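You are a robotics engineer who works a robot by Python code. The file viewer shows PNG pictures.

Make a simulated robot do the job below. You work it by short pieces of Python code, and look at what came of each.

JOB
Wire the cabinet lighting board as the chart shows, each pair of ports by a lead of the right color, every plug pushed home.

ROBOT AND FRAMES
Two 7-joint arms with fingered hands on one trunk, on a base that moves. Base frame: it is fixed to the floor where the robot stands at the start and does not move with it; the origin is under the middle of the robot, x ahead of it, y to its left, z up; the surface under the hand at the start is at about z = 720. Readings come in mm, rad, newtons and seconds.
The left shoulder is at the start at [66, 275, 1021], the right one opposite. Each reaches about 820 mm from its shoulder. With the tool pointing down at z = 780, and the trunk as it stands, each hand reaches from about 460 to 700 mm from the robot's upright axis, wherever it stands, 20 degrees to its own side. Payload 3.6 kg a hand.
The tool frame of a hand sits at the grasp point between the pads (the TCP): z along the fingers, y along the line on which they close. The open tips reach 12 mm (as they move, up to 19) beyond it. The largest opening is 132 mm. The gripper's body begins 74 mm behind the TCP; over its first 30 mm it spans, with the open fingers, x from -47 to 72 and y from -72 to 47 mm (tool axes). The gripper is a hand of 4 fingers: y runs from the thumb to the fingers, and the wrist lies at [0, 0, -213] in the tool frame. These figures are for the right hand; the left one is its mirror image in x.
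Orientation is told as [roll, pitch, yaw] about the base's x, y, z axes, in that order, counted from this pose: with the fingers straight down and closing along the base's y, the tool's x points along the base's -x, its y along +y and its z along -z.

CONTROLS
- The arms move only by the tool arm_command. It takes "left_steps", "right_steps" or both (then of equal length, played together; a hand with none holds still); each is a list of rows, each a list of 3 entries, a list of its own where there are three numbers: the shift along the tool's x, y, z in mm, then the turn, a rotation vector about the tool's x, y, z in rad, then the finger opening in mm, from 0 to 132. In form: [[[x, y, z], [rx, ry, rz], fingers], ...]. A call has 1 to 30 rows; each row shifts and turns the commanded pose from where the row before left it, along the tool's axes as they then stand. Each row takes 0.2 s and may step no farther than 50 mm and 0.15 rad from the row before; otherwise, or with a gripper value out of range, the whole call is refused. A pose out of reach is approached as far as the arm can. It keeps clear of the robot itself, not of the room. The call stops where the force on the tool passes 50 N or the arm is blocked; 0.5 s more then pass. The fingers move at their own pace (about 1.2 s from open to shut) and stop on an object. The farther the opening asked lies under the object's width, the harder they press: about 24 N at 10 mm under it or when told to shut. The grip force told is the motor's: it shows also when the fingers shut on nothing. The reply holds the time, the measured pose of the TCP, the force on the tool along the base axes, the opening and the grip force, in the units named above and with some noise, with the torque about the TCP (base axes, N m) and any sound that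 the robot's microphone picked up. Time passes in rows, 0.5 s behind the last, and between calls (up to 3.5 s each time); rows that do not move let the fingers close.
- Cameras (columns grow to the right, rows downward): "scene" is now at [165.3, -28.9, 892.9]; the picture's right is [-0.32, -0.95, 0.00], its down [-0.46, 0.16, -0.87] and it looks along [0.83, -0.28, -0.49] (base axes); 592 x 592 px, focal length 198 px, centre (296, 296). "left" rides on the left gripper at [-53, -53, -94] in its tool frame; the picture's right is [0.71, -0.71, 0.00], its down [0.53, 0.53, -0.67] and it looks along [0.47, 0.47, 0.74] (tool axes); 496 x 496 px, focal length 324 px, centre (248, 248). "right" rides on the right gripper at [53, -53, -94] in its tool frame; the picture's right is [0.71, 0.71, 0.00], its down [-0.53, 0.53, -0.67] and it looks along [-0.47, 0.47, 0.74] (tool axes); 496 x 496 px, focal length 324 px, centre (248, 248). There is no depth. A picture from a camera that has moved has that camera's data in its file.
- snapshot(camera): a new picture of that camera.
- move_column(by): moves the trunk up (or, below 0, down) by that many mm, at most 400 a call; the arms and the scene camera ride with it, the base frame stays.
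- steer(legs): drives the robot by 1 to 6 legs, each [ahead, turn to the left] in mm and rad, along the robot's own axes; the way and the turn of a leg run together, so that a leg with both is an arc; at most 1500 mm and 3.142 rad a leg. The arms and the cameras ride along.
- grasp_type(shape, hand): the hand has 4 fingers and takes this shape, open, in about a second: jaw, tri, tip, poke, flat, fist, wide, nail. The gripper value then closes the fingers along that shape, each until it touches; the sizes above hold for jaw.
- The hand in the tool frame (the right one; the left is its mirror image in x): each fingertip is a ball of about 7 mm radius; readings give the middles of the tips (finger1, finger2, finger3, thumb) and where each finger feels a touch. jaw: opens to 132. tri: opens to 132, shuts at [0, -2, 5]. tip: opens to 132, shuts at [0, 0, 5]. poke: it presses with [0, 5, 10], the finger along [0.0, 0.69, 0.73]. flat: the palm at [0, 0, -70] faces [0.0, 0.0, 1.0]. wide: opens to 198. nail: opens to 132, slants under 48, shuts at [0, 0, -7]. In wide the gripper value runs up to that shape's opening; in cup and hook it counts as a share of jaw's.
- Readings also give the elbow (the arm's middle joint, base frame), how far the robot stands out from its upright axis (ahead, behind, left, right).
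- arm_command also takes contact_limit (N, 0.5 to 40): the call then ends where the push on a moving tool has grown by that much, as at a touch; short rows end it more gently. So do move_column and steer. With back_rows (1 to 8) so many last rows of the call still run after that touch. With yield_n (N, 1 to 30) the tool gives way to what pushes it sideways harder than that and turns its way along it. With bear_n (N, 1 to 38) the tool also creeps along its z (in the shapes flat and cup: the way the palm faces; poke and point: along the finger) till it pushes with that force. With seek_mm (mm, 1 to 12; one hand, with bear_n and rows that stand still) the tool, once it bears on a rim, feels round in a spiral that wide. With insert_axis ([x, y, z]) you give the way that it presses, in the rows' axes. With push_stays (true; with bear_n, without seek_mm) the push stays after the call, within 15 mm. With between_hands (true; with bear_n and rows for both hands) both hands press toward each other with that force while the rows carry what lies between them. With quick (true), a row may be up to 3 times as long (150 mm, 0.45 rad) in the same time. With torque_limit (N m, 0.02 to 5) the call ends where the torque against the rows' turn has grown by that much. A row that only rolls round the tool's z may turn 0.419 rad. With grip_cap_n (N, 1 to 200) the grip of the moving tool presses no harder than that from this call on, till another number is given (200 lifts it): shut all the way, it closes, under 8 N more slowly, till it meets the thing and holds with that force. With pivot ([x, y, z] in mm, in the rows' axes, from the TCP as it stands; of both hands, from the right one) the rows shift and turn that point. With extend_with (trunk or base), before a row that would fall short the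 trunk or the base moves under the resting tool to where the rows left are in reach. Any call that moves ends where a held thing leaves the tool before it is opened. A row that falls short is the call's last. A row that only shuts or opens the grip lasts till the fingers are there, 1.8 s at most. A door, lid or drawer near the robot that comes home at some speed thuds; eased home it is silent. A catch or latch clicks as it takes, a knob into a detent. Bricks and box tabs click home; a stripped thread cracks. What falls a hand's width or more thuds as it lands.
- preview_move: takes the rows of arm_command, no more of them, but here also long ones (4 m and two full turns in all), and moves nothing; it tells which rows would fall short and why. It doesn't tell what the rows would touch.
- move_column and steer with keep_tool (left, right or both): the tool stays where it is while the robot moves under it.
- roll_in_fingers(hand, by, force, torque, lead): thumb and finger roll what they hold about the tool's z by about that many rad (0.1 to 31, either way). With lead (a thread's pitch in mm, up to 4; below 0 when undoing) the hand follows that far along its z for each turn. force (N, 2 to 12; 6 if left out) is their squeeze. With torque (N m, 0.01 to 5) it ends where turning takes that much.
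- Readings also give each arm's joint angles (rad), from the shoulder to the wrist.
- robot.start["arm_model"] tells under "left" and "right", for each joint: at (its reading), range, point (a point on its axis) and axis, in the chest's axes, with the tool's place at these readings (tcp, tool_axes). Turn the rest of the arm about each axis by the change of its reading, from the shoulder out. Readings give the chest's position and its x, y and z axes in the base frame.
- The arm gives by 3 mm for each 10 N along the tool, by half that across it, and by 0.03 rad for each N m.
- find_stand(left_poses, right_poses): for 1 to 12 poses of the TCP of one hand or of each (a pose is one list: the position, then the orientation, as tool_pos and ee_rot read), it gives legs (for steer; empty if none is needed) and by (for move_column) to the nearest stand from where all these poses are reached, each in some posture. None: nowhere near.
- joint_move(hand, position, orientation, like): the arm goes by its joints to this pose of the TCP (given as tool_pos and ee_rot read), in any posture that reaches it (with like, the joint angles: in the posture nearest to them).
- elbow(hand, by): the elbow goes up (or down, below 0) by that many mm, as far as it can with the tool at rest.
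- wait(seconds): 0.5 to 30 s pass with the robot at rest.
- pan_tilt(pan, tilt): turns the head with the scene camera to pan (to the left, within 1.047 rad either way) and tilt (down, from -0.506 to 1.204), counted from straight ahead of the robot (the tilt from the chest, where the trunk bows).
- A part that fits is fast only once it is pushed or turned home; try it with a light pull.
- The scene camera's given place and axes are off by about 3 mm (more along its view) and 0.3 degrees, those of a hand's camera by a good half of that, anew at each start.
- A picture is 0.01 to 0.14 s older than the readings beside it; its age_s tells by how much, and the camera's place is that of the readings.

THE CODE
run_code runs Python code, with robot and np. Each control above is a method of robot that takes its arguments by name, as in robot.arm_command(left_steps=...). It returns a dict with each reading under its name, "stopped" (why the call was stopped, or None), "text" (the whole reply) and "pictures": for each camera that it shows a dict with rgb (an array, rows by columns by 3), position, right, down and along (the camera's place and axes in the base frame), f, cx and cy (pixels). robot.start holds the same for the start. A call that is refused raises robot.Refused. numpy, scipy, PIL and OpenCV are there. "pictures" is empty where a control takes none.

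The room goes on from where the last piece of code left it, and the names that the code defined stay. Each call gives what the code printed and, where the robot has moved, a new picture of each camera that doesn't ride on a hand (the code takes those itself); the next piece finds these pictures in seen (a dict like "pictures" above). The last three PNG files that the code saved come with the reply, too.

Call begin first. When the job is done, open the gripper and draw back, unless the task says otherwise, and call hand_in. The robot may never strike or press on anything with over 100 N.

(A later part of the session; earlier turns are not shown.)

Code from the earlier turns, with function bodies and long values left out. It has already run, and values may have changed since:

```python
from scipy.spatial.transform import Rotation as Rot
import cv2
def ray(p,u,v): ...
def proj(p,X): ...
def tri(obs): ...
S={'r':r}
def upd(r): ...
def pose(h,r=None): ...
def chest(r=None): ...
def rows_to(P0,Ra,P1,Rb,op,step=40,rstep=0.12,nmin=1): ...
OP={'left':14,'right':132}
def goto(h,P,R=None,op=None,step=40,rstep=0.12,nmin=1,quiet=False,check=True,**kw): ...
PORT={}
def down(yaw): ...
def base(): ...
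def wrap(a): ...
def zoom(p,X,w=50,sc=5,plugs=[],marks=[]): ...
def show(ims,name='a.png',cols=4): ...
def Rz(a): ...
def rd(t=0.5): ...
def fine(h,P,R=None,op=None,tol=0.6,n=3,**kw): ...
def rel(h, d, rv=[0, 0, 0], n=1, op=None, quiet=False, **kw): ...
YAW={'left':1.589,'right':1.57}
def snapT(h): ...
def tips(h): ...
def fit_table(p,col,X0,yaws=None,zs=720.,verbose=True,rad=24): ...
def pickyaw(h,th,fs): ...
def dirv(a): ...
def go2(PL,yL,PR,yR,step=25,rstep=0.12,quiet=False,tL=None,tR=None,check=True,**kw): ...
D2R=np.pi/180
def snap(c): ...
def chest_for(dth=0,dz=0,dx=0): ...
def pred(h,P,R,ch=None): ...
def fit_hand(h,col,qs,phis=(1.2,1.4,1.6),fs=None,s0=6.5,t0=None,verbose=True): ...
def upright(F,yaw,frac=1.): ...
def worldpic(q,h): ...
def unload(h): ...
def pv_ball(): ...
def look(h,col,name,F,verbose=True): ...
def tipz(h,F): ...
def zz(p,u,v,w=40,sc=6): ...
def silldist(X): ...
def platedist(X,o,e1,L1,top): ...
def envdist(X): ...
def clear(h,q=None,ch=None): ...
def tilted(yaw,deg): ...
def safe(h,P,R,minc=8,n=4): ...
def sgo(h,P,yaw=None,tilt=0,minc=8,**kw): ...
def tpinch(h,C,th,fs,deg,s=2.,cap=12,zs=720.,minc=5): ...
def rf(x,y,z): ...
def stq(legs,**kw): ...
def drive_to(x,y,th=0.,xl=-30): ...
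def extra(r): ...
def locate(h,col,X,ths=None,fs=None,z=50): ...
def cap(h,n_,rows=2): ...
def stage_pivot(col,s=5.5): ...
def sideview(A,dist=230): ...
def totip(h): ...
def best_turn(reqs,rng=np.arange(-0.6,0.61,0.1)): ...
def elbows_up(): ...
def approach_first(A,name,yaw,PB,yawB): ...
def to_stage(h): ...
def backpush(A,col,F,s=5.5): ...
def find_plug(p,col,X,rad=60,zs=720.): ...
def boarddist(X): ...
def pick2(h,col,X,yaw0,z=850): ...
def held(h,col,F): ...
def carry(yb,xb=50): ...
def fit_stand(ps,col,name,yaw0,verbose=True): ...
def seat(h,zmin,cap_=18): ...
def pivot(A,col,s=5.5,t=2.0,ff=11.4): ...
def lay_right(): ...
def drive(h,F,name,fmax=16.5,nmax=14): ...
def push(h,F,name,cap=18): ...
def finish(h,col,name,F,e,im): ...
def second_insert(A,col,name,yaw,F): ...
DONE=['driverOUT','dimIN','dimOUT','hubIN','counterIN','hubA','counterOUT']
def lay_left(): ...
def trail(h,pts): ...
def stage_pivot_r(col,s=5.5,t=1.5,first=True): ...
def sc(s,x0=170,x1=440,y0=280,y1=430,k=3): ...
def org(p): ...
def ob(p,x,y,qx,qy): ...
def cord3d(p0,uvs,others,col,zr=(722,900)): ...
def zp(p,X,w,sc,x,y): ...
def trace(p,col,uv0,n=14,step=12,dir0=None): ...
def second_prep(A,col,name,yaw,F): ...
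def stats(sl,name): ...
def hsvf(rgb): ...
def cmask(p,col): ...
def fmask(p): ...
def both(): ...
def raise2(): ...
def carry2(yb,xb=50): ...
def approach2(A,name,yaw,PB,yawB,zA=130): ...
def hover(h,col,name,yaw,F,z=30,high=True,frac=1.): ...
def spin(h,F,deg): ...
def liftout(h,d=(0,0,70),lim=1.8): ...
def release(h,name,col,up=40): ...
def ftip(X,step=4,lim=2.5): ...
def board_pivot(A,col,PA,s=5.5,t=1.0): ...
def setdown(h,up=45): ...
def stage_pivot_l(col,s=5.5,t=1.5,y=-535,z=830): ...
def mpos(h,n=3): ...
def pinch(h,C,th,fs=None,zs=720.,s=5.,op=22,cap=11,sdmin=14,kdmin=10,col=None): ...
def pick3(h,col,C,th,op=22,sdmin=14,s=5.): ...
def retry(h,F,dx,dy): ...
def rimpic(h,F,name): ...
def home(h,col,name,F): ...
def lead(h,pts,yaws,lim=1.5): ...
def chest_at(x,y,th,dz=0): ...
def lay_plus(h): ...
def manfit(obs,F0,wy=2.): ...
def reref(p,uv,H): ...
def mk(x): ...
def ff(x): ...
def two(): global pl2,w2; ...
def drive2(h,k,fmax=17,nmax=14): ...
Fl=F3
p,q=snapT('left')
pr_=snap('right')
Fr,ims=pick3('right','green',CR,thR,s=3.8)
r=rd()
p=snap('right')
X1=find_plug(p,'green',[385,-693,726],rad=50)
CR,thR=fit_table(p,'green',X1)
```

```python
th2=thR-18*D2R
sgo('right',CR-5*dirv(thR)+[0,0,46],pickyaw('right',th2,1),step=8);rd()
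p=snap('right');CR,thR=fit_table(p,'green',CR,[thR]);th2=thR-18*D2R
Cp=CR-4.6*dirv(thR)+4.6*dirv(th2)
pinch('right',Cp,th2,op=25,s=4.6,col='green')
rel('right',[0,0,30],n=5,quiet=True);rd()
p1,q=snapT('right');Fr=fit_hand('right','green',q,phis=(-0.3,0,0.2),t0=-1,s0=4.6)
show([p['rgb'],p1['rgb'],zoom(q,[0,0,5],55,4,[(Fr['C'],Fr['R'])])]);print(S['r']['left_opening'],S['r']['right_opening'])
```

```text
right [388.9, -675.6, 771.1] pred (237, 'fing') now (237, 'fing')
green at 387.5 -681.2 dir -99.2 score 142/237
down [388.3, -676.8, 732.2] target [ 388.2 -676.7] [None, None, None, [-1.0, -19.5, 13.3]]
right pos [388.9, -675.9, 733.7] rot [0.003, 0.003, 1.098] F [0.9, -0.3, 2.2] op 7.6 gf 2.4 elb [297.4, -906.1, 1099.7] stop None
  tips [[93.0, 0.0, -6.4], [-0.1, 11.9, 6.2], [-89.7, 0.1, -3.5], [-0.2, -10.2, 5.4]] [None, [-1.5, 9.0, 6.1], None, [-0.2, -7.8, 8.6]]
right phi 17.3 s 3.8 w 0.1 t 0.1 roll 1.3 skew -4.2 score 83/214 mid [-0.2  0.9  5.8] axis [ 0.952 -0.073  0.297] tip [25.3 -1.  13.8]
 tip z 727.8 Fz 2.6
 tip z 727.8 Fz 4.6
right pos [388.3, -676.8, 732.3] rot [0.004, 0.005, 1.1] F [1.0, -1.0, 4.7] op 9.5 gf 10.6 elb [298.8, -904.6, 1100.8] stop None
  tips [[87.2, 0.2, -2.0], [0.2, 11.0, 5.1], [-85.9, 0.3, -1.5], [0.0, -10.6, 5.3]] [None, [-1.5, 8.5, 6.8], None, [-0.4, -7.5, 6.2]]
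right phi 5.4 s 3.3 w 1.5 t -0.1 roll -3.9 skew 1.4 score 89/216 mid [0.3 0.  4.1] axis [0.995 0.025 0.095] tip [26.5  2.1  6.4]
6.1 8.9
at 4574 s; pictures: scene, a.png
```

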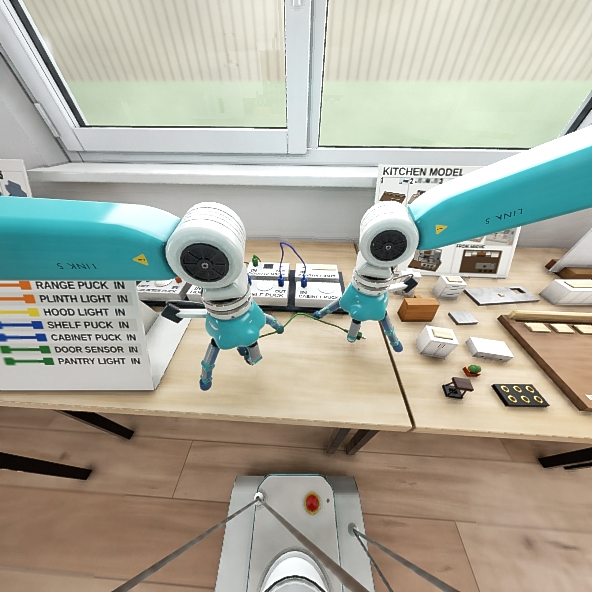

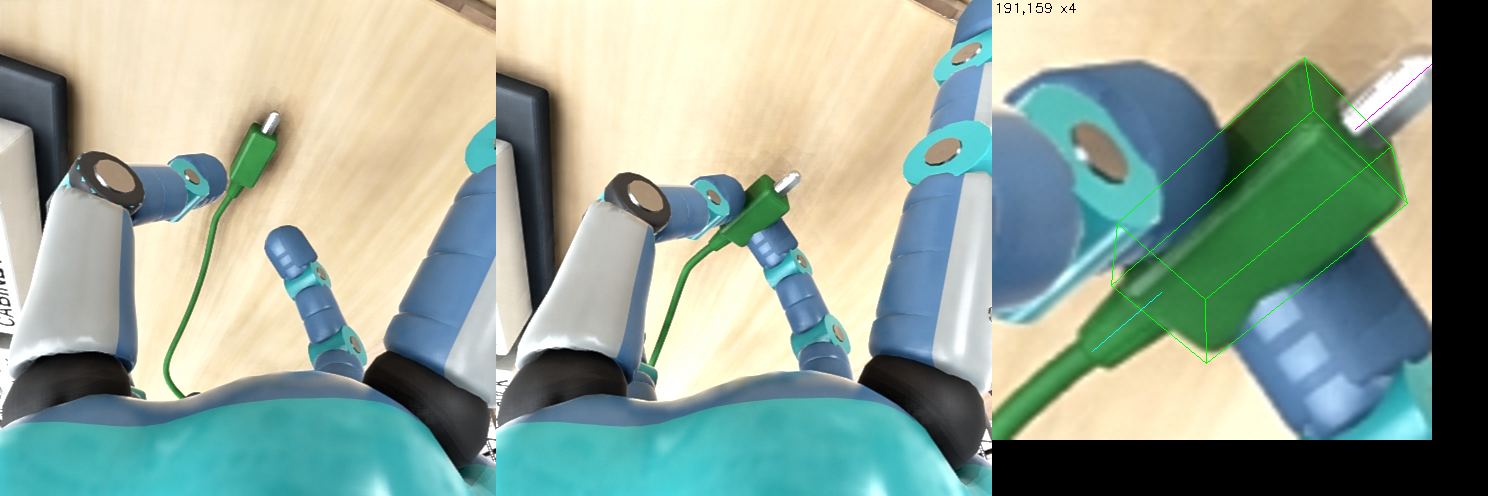

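```python
go2([350,-505,830],135*D2R,[365,-695,840],45*D2R,quiet=True,step=10);both()
go2([365,-480,1010],135*D2R,[365,-670,1020],45*D2R,quiet=True,step=15);both();rd()
H=PORT['doorOUT'];Ri=upright(Fl,135*D2R);Pi=H-Ri@Fl['tip'];print(Pi)
for b in [(10,-545,0),(10,-545,-0.1),(20,-520,-0.1),(20,-520,-0.2),(45,-470,-0.2),(45,-470,-0.3),(55,-440,-0.3)]:
  for dz in (-30,-70):
    ch=chest_at(*b,dz);print(b,dz,pred('left',Pi-[0,0,14],Ri,ch),pred('right',[595,-690,850],down(45*D2R),ch))
show([snap('left')['rgb'],snap('right')['rgb'],sc(snap('scene'),150,500,80,330,2)])
```

```text
[ 613.266 -508.184  794.873]
(10, -545, 0) -30 ((73, 'fore'), 16.6, 0.19) ((110, 'fing'), 0.0, 0.82)
(10, -545, 0) -70 ((66, 'fore'), 7.8, 0.19) ((110, 'fing'), 0.0, 0.9)
(10, -545, -0.1) -30 ((55, 'fore'), 0.0, 0.41) ((110, 'fing'), 0.0, 0.37)
(10, -545, -0.1) -70 ((21, 'fore'), 0.0, 0.65) ((110, 'fing'), 0.0, 0.56)
(20, -520, -0.1) -30 ((52, 'fore'), 0.0, 0.38) ((110, 'fing'), 0.0, 0.67)
(20, -520, -0.1) -70 ((17, 'fore'), 0.0, 0.64) ((110, 'fing'), 0.0, 0.77)
(20, -520, -0.2) -30 ((25, 'fore'), 0.0, 0.82) ((112, 'fing'), 6.8, 0.2)
(20, -520, -0.2) -70 ((4, 'upper'), 0.0, 0.95) ((110, 'fing'), 1.4, 0.2)
(45, -470, -0.2) -30 ((24, 'upper'), 0.0, 0.8) ((110, 'fing'), 0.0, 0.73)
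(45, -470, -0.2) -70 ((1, 'upper'), 0.0, 0.93) ((110, 'fing'), 0.0, 0.82)
(45, -470, -0.3) -30 ((23, 'upper'), 0.0, 1.05) ((111, 'fing'), 3.7, 0.2)
(45, -470, -0.3) -70 ((6, 'upper'), 0.0, 1.15) ((110, 'fing'), 0.0, 0.38)
(55, -440, -0.3) -30 ((25, 'upper'), 0.0, 0.98) ((110, 'fing'), 0.0, 0.49)
(55, -440, -0.3) -70 ((8, 'upper'), 0.0, 1.09) ((110, 'fing'), 0.0, 0.63)
at 4579 s; pictures: scene
```

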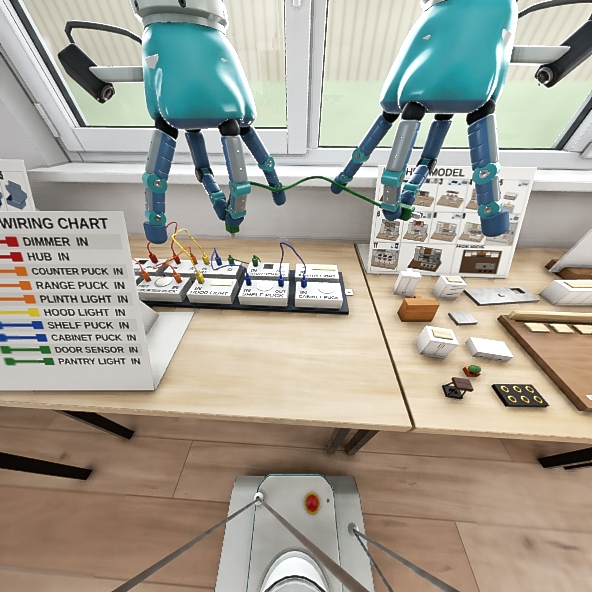

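```python
go2(rf(470,95,1120),135*D2R,rf(470,-95,1130),45*D2R,quiet=True,step=20);both()
elbows_up();both()
drive_to(45,-488);both()
for dz in (0,-15,-30):
  for d in (-0.2,-0.15,-0.1,-0.05): print(dz,d,pred('left',Pi-[0,0,14],Ri,chest_for(d,dz)),pred('right',[598,-690,850],down(45*D2R),chest_for(d,dz)))
print(chest()[0],S['r']['left_opening'],S['r']['right_opening'])
```

```text
elbows [315.0, -210.6, 1275.8] [311.1, -914.5, 1317.6]
base [  45.1   -469.4     -0.005]
0 -0.2 ((47, 'fore'), 0.0, 0.59) ((108, 'fing'), 0.0, 0.56)
0 -0.15 ((62, 'fore'), 0.1, 0.22) ((108, 'fing'), 0.0, 0.74)
0 -0.1 ((62, 'fore'), 8.7, 0.19) ((108, 'fing'), 0.0, 0.88)
0 -0.05 ((61, 'fore'), 17.1, 0.19) ((108, 'fing'), 0.0, 1.0)
-15 -0.2 ((41, 'fore'), 0.0, 0.68) ((108, 'fing'), 0.0, 0.63)
-15 -0.15 ((44, 'fore'), 0.0, 0.47) ((108, 'fing'), 0.0, 0.79)
-15 -0.1 ((59, 'fore'), 4.5, 0.2) ((108, 'fing'), 0.0, 0.92)
-15 -0.05 ((58, 'fore'), 13.0, 0.19) ((108, 'fing'), 0.0, 1.04)
-30 -0.2 ((34, 'upper'), 0.0, 0.75) ((108, 'fing'), 0.0, 0.68)
-30 -0.15 ((35, 'fore'), 0.0, 0.58) ((108, 'fing'), 0.0, 0.83)
-30 -0.1 ((55, 'fore'), 0.7, 0.2) ((108, 'fing'), 0.0, 0.96)
-30 -0.05 ((54, 'fore'), 9.1, 0.19) ((108, 'fing'), 0.0, 1.07)
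[  47.1 -467.4 1211.9] 6.0 8.9
at 4597 s; pictures: scene
```

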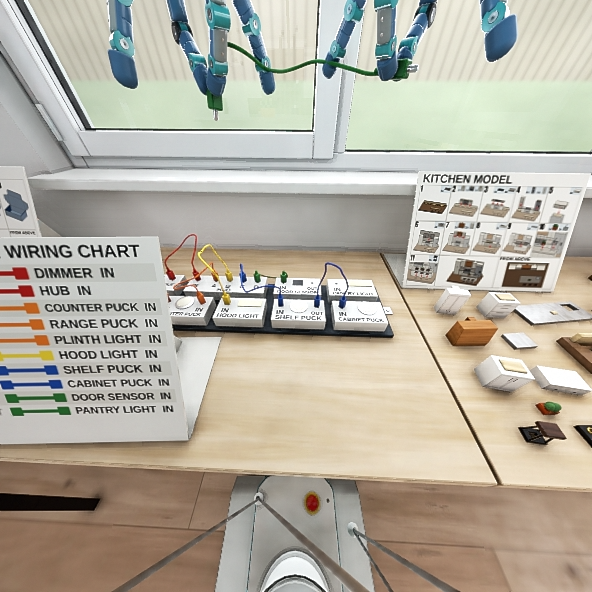

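```python
def upright2(F,yaw,fx=0.8,ky=-0.025):
    a=F['R'][:,0].copy();a[0]*=fx;a[1]+=ky;a/=np.linalg.norm(a)
    return upright(dict(R=np.stack([a,a,a],1)),yaw)
go2([585,-495,1110],131*D2R,[575,-685,1120],45*D2R,quiet=True,step=20);both()
stq([[0,-0.17]],keep_tool='both');both()
upd(robot.move_column(by=-10.));both()
Fl=held('left','green',Fl)
Ri=upright2(Fl,131*D2R);Pi=H-Ri@Fl['tip'];tv=Rot.from_matrix(Ri@down(131*D2R).T).as_rotvec()
print(base(),pred('left',Pi-[0,0,14],Ri),pred('right',[600,-692,850],down(45*D2R)),[(Pi-[0,0,10.5]+Ri@t).round(0) for t in tips('left')])
PL=np.r_[Pi[:2],915];PR=np.array([600,-695,925.])
print(safe('left',PL,down(131*D2R)),safe('right',PR,down(45*D2R)))
go2(PL,131*D2R,PR,45*D2R,quiet=True,step=15);both()
go2(Pi+[0,0,55],131*D2R,[602,-692,875],45*D2R,tL=tv,quiet=True,step=10);both()
go2(Pi+[0,0,30],131*D2R,[604,-688,860],45*D2R,tL=tv,quiet=True,step=8);both();rd()
r=goto('left',Pi+[0,0,14],Ri,step=6,quiet=True,contact_limit=3);print(r['stopped']);r=rd();print(r['left_mean force'],r.get('left_touch'))
F_,e,im=look('left','green','doorOUT',Fl)
pr_=snap('right');P,R=pose('left');p=snap('left')
show([cv2.resize(im,(660,660)),zoom(pr_,H+[0,0,20],33,10,[(P+R@F_['C'],R@F_['R'])],[H]),cv2.resize(p['rgb'],(660,660)),cv2.resize(pr_['rgb'],(660,660))],'a.png',2)
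```

```text
left refit phi 76.3 s 6.4 t -4.7 skew -3.1 score 84 (was 79) tip [-2.2 -2.1 33.7]
[  43.5   -455.      -0.167] ((42, 'fore'), 0.0, 0.62) ((105, 'fing'), 0.0, 0.68) [array([ 565., -453.,  767.]), array([ 608., -515.,  782.]), array([ 663., -565.,  795.]), array([ 620., -503.,  780.])]
(130, 'upper') (135, 'fing')
None
[-0.22, -0.29, -0.17] [None, [0.3, 5.0, 3.6], None, [0.0, -7.4, 5.6]]
left refit phi 76.9 s 7.0 t -5.0 skew -2.5 score 89 (was 84) tip [-1.7 -1.7 34.4]
  hole seen [ 615.5 -512.2  762. ] tip [ 614.8 -511.8  777.4] err [  0.7  -0.3 -15.4] axis [-0.05  0.01 -1.  ]
at 4611 s; pictures: scene, a.png
```

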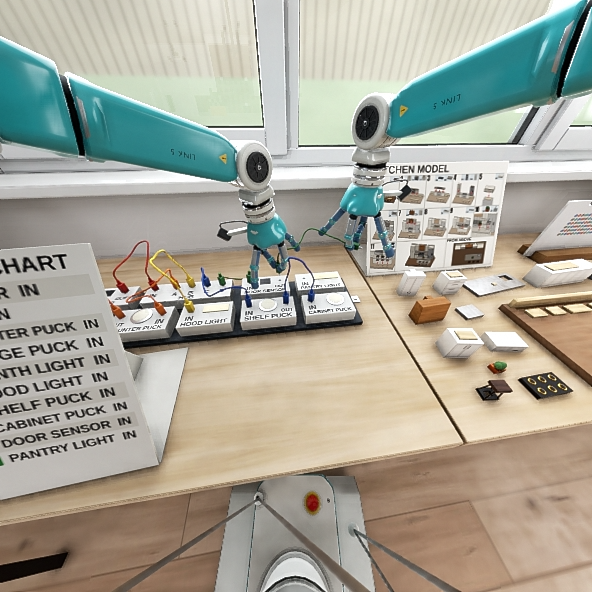

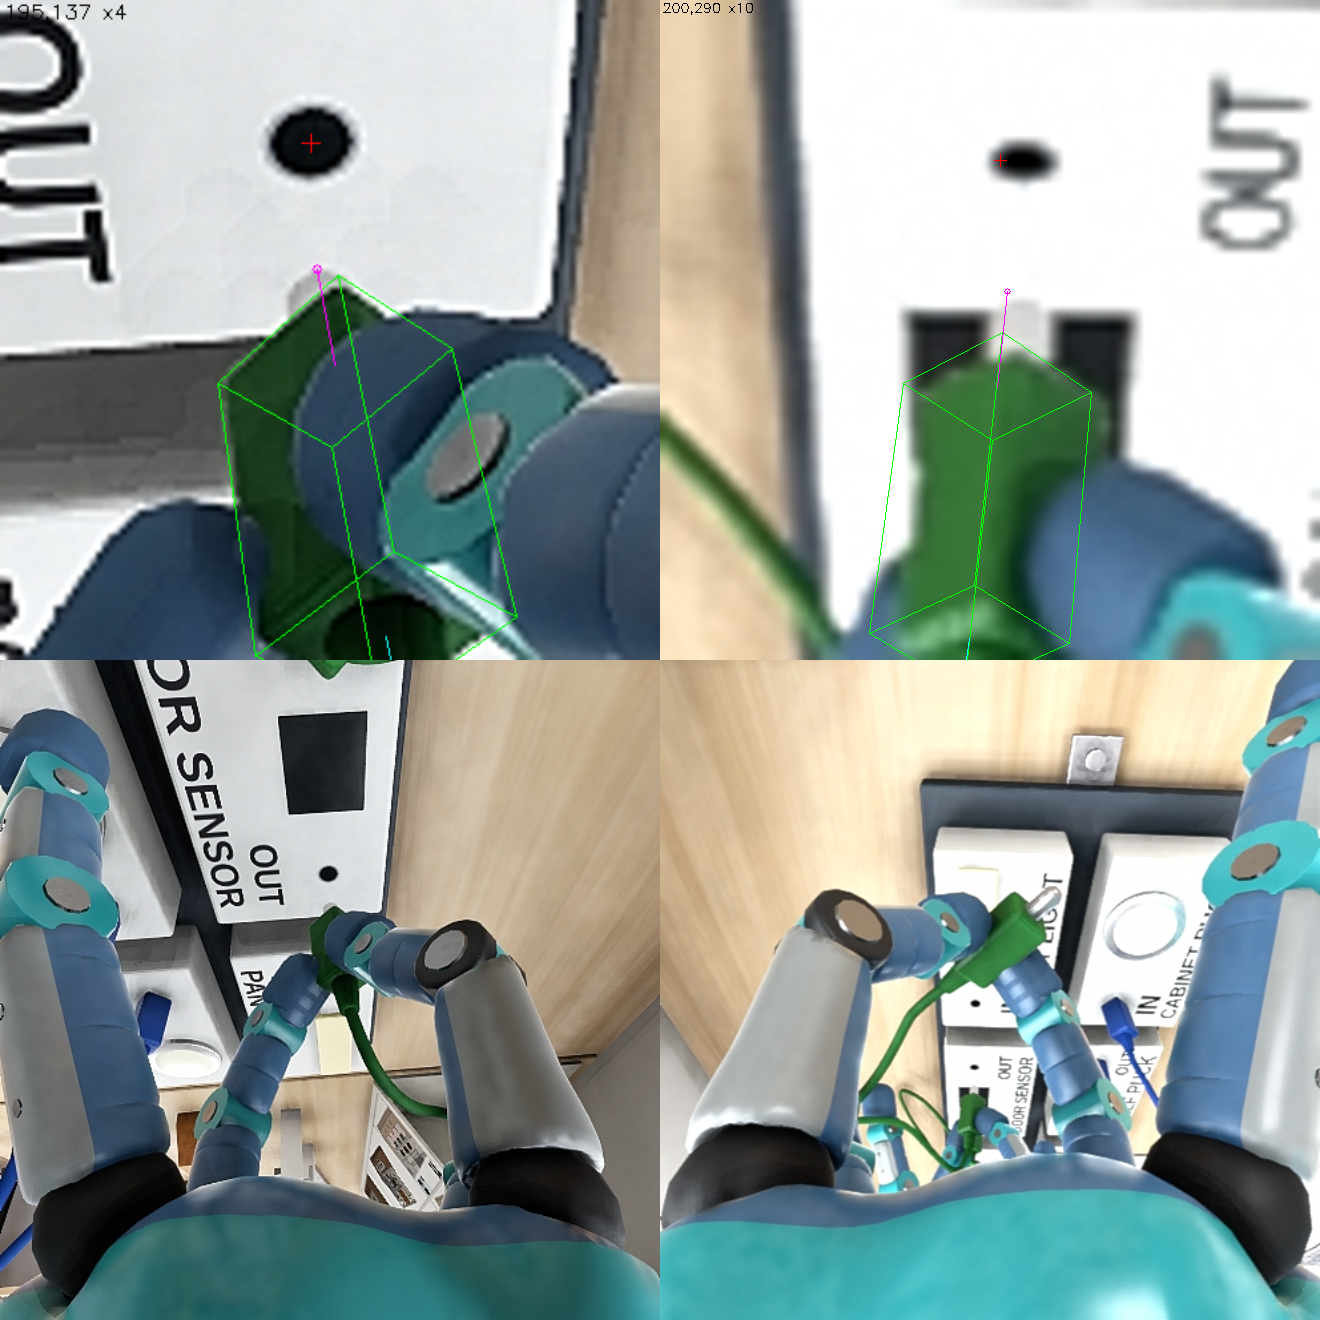

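```python
w=worldpic(snapT('left')[1],'left')
w2,dw=reref(w,(246.8,160.8),H);pr2,dr=reref(pr_,(236.3,306.1),H)
X,e=tri([(w2,247.7,186.7),(pr2,235.8,322.8)]);print('pin centre - hole',(X-H).round(1),e)
o,d=ray(w2,260.8,261.5);ts=np.linspace(60,140,801);Y=o+ts[:,None]*d;dist=np.linalg.norm(Y-X,axis=1);ok_=Y[:,2]>X[2]+30;i=np.argmin(np.abs(dist-42.75)+100*~ok_);a=(X-Y[i])/42.75
print('axis',a.round(3),'relief in right pic',proj(pr2,Y[i]))
P,R=pose('left');tipT=R.T@(X+a*2.75-dw-P);print('tool tip',tipT.round(1),'model',F_['tip'].round(1),'tool axis',(R.T@a).round(3),F_['R'][:,0].round(3))
show([zoom(pr2,H+[0,0,35],40,10,[],[Y[i],X])])
```

```text
shift [0.7 0.8 0. ]
shift [ 2.2 -0.1  0. ]
pin centre - hole [-0.6  0.5 18.8] [[0.8, -0.1], [0.4, 0.0]]
axis [-0.031 -0.057 -0.998] relief in right pic [232.843 367.863]
tool tip [-1.5 -1.7 33.7] model [-1.7 -1.7 34.4] tool axis [-0.165 -0.018  0.986] [-0.226 -0.044  0.973]
at 4611 s; pictures: a.png
```

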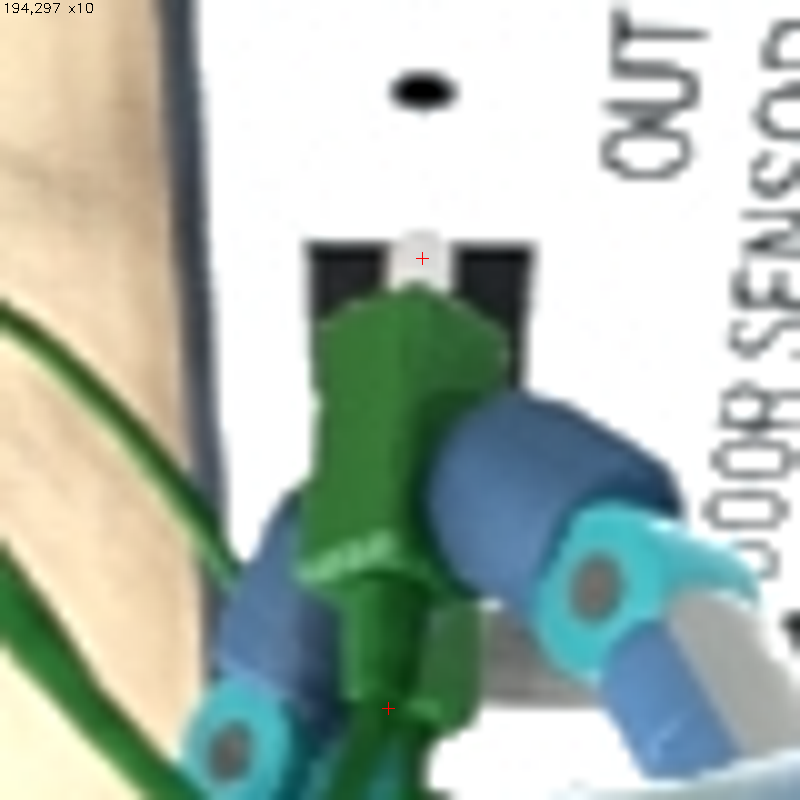

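```python
Fl=dict(F_);Fl['tip']=tipT;Hh=H-dw
Rn=Rot.from_rotvec([1.5*D2R,-0.8*D2R,0]).as_matrix()@Rz(3*D2R)@R;YAW['left']+=3*D2R
fine('left',Hh+[0,0,10]-Rn@Fl['tip'],Rn,n=2,step=4)
r=goto('left',Hh+[0,0,4.5]-Rn@Fl['tip'],Rn,step=2,contact_limit=3,quiet=True);rd()
Pm=mpos('left',3);tp=Pm+pose('left')[1]@Fl['tip'];print('tip-hole',(tp-Hh).round(1))
im1=rimpic('left',Fl,'doorOUT')
if np.hypot(*(tp-Hh)[:2])>0.9: rel('left',np.r_[(Hh-tp)[:2],0],quiet=True);rd()
z=tipz('left',Fl);r=rel('left',[0,0,757.5-z],n=int((z-757.5)/1.5)+1,contact_limit=4,quiet=True);r=rd()
dep=762-tipz('left',Fl);print('first depth %.1f'%dep,r['left_mean force'])
ok=False
if not(dep<1.0 and r['left_mean force'][2]>2):
    cap('left',17);ok=drive2('left',(0,0),fmax=14)
pr_=snap('right');show([im1,rimpic('left',Fl,'doorOUT'),zoom(pr_,H+[0,0,18],31,8)]);print(ok,S['r']['left_opening'],762-tipz('left',Fl))
```

```text
tip-hole [ 0.2 -0.6  5.9]
left pos [613.2, -509.5, 794.7] rot [0.048, 0.179, 2.339] F [-1.1, 0.8, -0.2] op 6.0 gf 14.1 elb [416.0, -273.3, 1105.9] stop stopped in row 7 (left hand): the force on the tool changed by as much as was asked; the commanded pose now lies on the row's line, as far along as the tool got
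first depth 0.7 [-0.87, 0.24, -0.92]
['0.9/-0.6,0.6,2.9', '3.0/-0.5,1.1,3.8', '3.9/-0.5,0.9,5.4', '4.3/-0.6,0.4,6.2', '4.8/-1.1,1.6,9.4', '6.8/-2.3,1.3,11.6', '8.7/-1.7,1.4,9.0 snap', '8.7/-2.0,1.6,10.5', '10.3/-2.9,1.8,13.1'] snap True [None, [-0.1, 5.9, 4.3], None, [-0.5, -7.2, 3.9]] [613.3, -509.2, 784.6]
True 6.5 10.889314520201879
at 4629 s; pictures: scene, a.png
```

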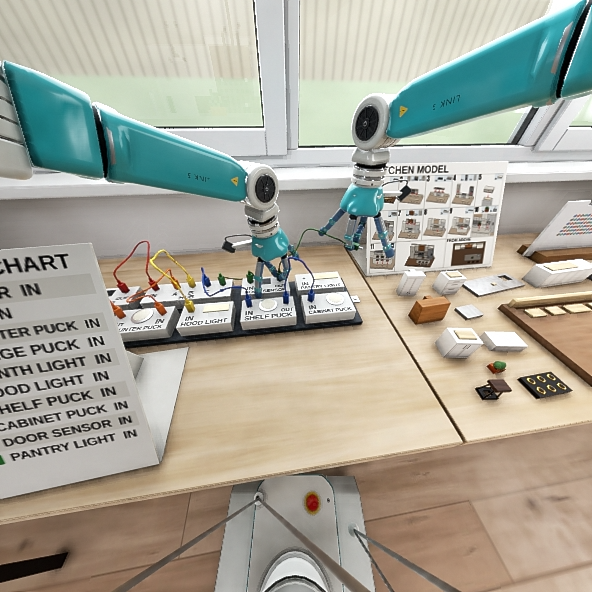

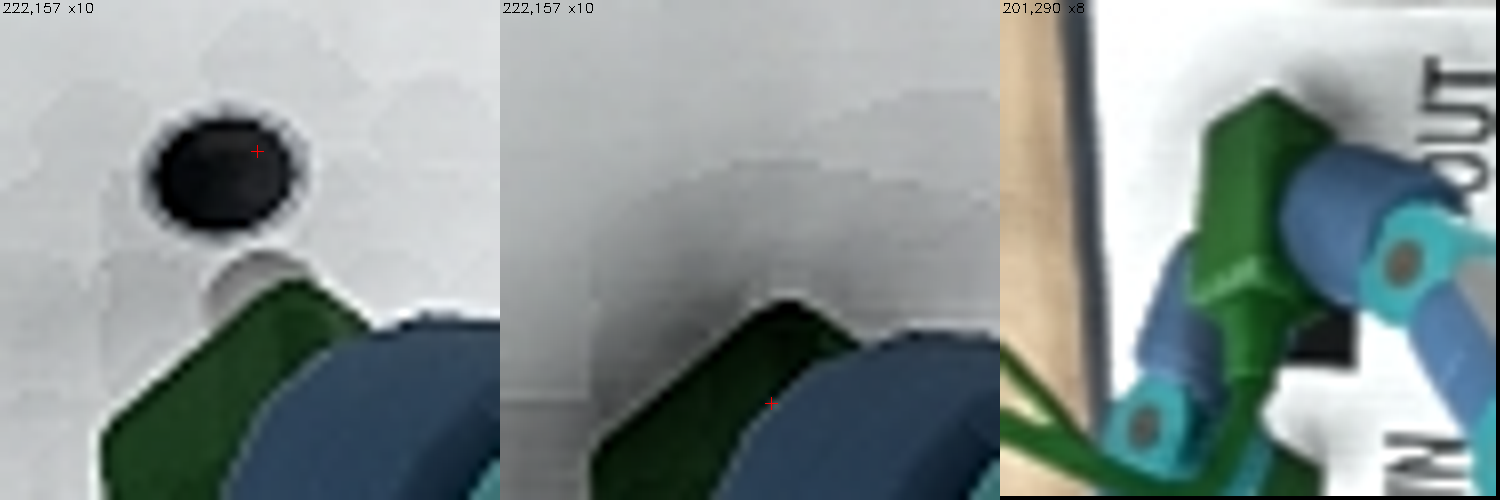

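```python
unload('left');cap('left',2.5,3);rel('left',[0,0,2],quiet=True);r=rd();P,R=pose('left');print([(P+R@t).round(0) for t in tips('left')],r.get('left_touch'))
OP['left']=22;upd(robot.arm_command(left_steps=[[[0,0,0],[0,0,0],22]]*2));r=rd();P,R=pose('left');print([(P+R@t).round(0) for t in tips('left')],r.get('left_touch'),r['left_mean force'],r.get('heard'))
DONE.append('doorOUT')
pr_=snap('right');pl=snap('left');s=snap('scene')
show([zoom(pr_,[650,-560,800],83,4),cv2.resize(pl['rgb'],(664,664)),zoom(s,[630,-580,830],55,6)])
```

```text
unloaded [ 0.94 -2.29 -0.24] [611.8, -508.5, 786.0]
[array([ 550., -445.,  775.]), array([ 604., -517.,  782.]), array([ 669., -570.,  807.]), array([ 618., -504.,  783.])] [None, [0.0, 6.1, 5.6], None, [0.3, -7.3, 5.4]]
[array([ 546., -441.,  776.]), array([ 597., -521.,  783.]), array([ 675., -574.,  813.]), array([ 624., -496.,  781.])] [[-99.0, 4.6, -5.3], None, None, None] [1.86, -1.5, 0.1] None
at 4636 s; pictures: scene, a.png
```

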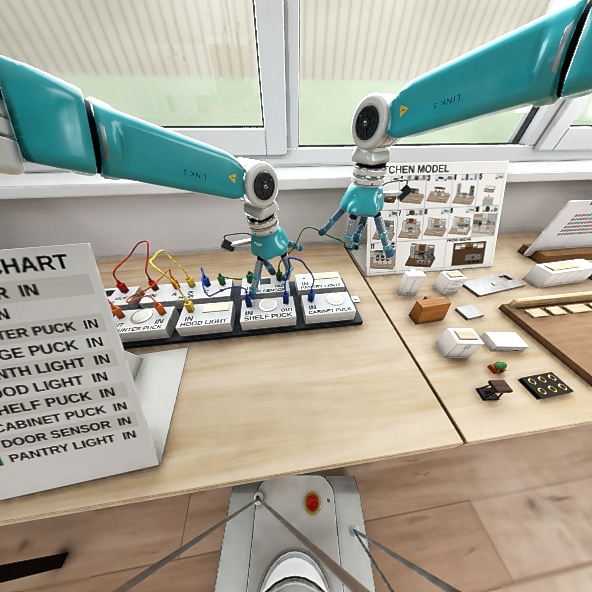

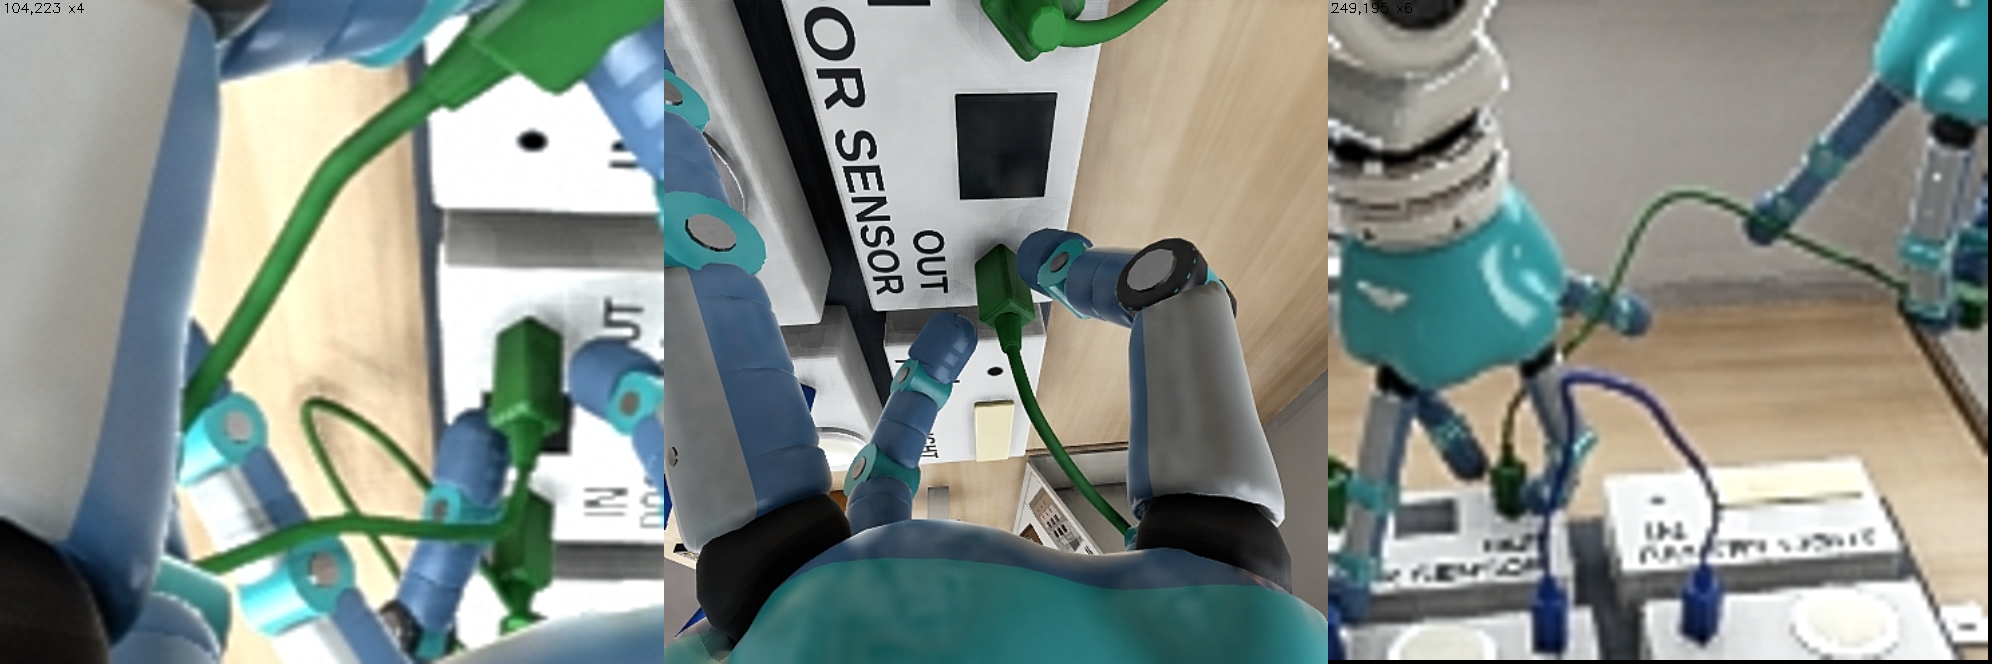

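```python
r=rel('left',[3,-1,3],n=2,quiet=True);r=rd();print(r['left_mean force'],r.get('left_touch'),r.get('heard'))
st=liftout('left',(1,0,18),2.0)
if not st: st=liftout('left',(10,14,35),1.8)
pr_=snap('right');pl=snap('left');s=snap('scene')
show([cv2.resize(pr_['rgb'],(664,664)),cv2.resize(pl['rgb'],(664,664)),zoom(s,[630,-560,830],55,6)])
```

```text
[1.87, -0.38, -0.43] [[-107.3, 3.9, -11.7], None, None, None] None
lift [614.5, -509.5, 807.6] [-0.23, -0.28, -0.07] None   
lift [627.1, -494.8, 844.7] [0.06, -0.37, -0.4] None
at 4641 s; pictures: scene, a.png
```

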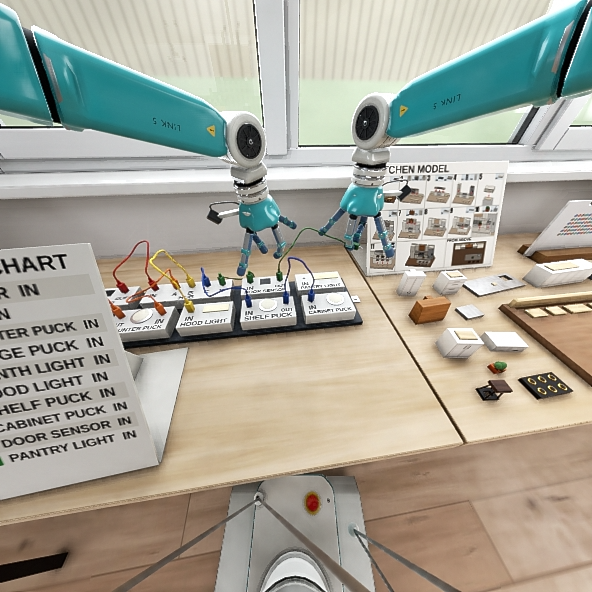

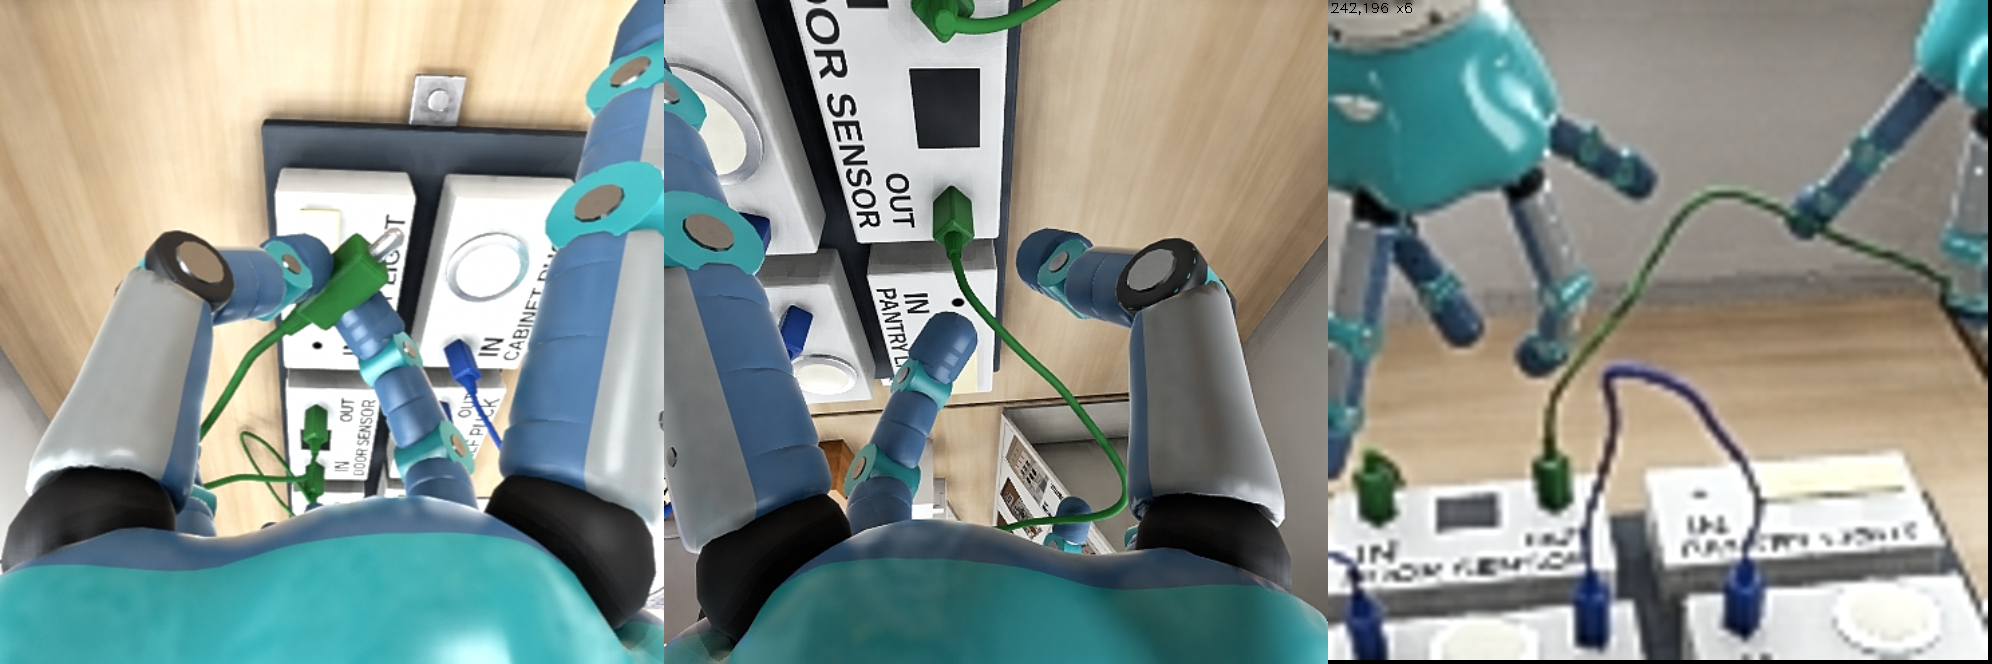

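```python
st=liftout('left',(-5,12,95),1.8)
sgo('left',[610,-470,950],130*D2R,step=15)
p,q=snapT('right');Fr=fit_hand('right','green',q,phis=(-0.2,0,0.2),t0=-1,s0=3.5)
stq([[0,0.12]],keep_tool='both');print(base())
PA=np.array([622,-660,915.]);yB=125*D2R
print(pred('right',PA,down(-10*D2R)),pred('left',PA+dirv(yB)*140-[0,0,35],down(yB)))
sgo('right',[612,-672,905],35*D2R,step=10);rd()
show([zoom(q,[0,0,5],62,4,[(Fr['C'],Fr['R'])]),snap('right')['rgb'],snap('left')['rgb'],zoom(snap('scene'),[630,-580,860],62,4)])
```

```text
lift [620.2, -482.7, 940.8] [0.02, -0.07, -0.21] None   
left [609.8, -470.0, 947.3] pred (121, 'fing') now (131, 'fing')
right phi 5.7 s 2.3 w 0.9 t 1.2 roll -4.8 skew 2.0 score 91/218 mid [0.2 0.1 4.2] axis [0.994 0.035 0.099] tip [25.3  2.   7.7]
[  47.6   -468.4     -0.056]
((93, 'fing'), 0.0, 0.92) ((118, 'upper'), 0.0, 0.73)
right [610.9, -670.6, 905.0] pred (115, 'fing') now (121, 'fing')
at 4651 s; pictures: scene, a.png
```

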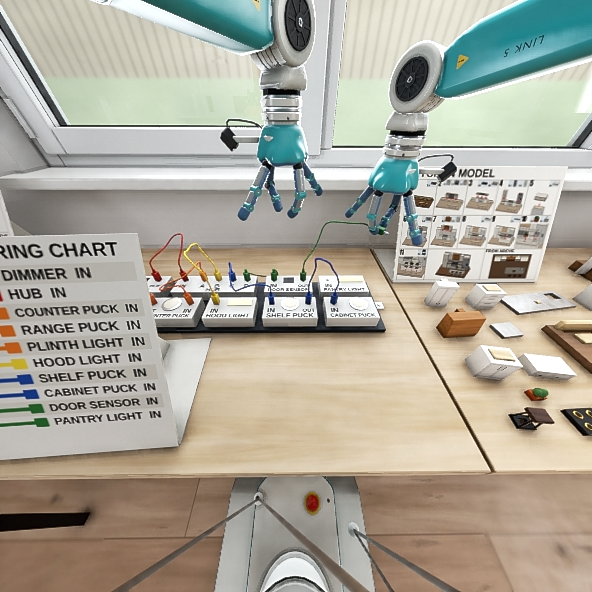

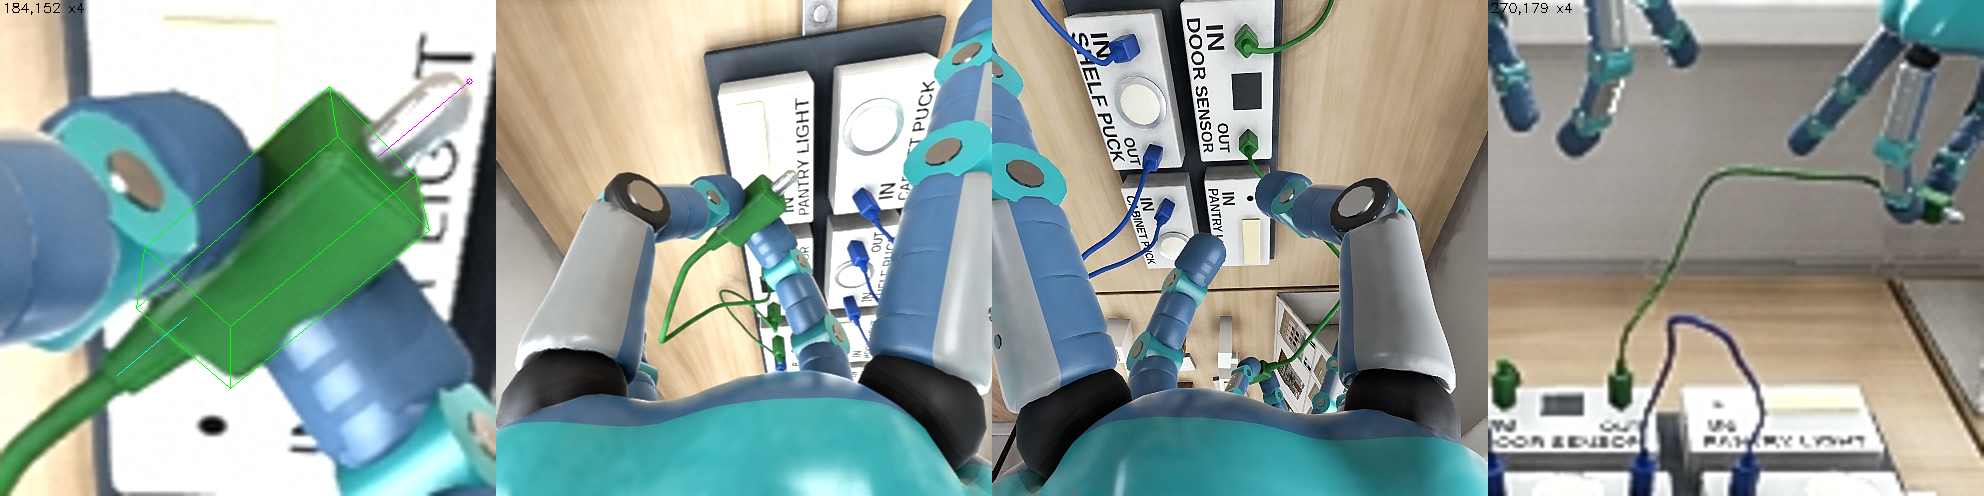

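```python
_bt=best_turn.__defaults__;best_turn.__defaults__=(np.array([0.]),)
pivot.__defaults__=(5.5,2.0,11.9)
try: Fr,ims=board_pivot('right','green',PA,2.8,1.0)
finally: best_turn.__defaults__=_bt
show(ims+[snap('right')['rgb'],zoom(snap('scene'),[630,-580,860],62,4)])
```

```text
turn 0.0 [((93, 'fing'), 0.0, 0.92), ((118, 'upper'), 0.0, 0.73)]
base [  47.6   -468.4     -0.056] (131, 'fing') (120, 'fing')
left [560.7, -469.4, 940.4] pred (109, 'fing') now (108, 'fing')
right [612.3, -659.6, 915.2] pred (120, 'fing') now (122, 'fing')
right [620.6, -661.2, 913.0] pred (93, 'fing') now (94, 'fing')
left [560.4, -491.0, 937.2] pred (112, 'fing') now (123, 'fing')
Traceback (most recent call last):
  File "code359", line 3, in <module>
    try: Fr,ims=board_pivot('right','green',PA,2.8,1.0)
                ~~~~~~~~~~~^^^^^^^^^^^^^^^^^^^^^^^^^^^^
  File "code233", line 17, in board_pivot
    return pivot(A,col,s,t)
  File "code89", line 10, in pivot
    r=goto(B,tgt-off,step=6,contact_limit=3,quiet=True);rd()
  File "code6", line 16, in goto
    raise RuntimeError(pr['text'])
RuntimeError: left hand would fall short: row 5, 6 (row 5: the arm would meet the robot's body; short by 4.0 mm and 0.0 rad; no clear posture reaches the last pose from here; it does with the base 100.0 mm ahead and 0.0 to the left; it does with the tool turned by [-0.052, -0.262, 0.0] rad about the base axes; with extend_with the robot looks for a place from which the rows are in reach)
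left fingertips at the last pose, as now bent (base frame): [[490.0, -491.0, 935.0], [465.0, -635.0, 936.0], [608.0, -659.0, 934.0], [634.0, -516.0, 938.0]]
at 4658 s; pictures: scene
```

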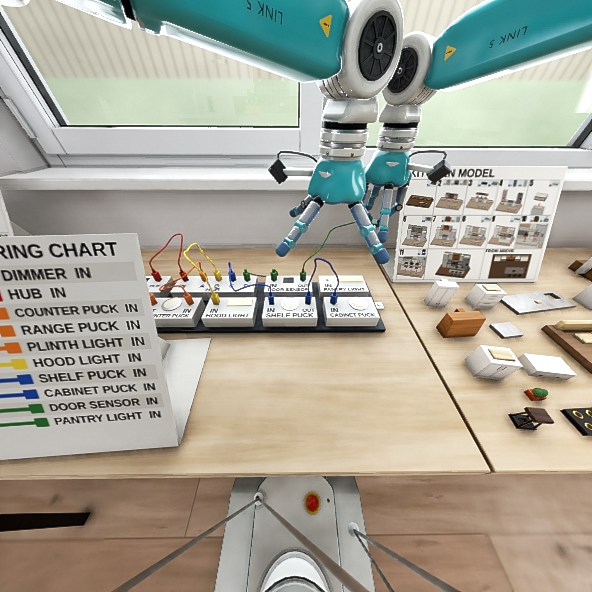

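```python
sgo('left',pose('left')[0]+[-5,25,10],None,step=10)
print(pred('right',PA,down(-10*D2R),chest_for(-0.13)))
stq([[0,-0.13]],keep_tool='both');print(base());rd()
P0,Ra=pose('left')
for T in ([549,-575,915],[552,-572,890],[540,-560,885]):
    print(robot.preview_move(left_steps=rows_to(P0,Ra,np.array(T,float),Ra,198,10,0.1))['text'][:260])
```

```text
left [523.7, -522.0, 929.2] pred (126, 'fing') now (125, 'fing')
((93, 'fing'), 0.0, 0.47)
[  43.5   -456.4     -0.183]
every row is in reach
left fingertips at the last pose, as now bent (base frame): [[489.0, -491.0, 929.0], [464.0, -636.0, 931.0], [608.0, -659.0, 930.0], [634.0, -516.0, 931.0]]
every row is in reach
left fingertips at the last pose, as now bent (base frame): [[492.0, -488.0, 905.0], [467.0, -633.0, 907.0], [611.0, -656.0, 905.0], [637.0, -513.0, 906.0]]
every row is in reach
left fingertips at the last pose, as now bent (base frame): [[480.0, -476.0, 899.0], [455.0, -621.0, 901.0], [599.0, -644.0, 899.0], [625.0, -501.0, 901.0]]
at 4662 s; pictures: scene
```

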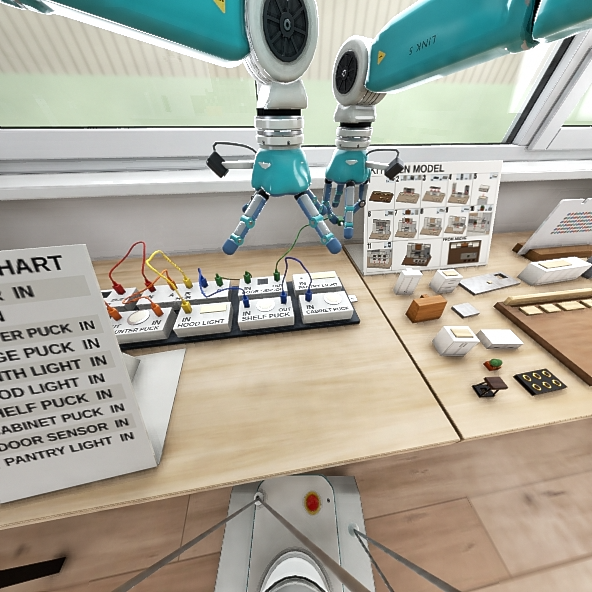

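```python
Fr,ims=pivot('right','green',2.8,1.0)
show(ims+[snap('right')['rgb'],zoom(snap('scene'),[630,-580,860],62,4)])
```

```text
start ball [11.7 -0.2 16.4] clear (132, 'upper') (95, 'fing')
end ball [ 11.6  -0.4 -12.5] op 6.9
right phi 83.1 s 1.8 w 0.1 t 3.1 roll -0.4 skew -7.8 score 73/144 mid [0.6 0.2 4. ] axis [ 0.119 -0.135  0.984] tip [ 0.4 -3.  28.8]
at 4681 s; pictures: scene, a.png
```

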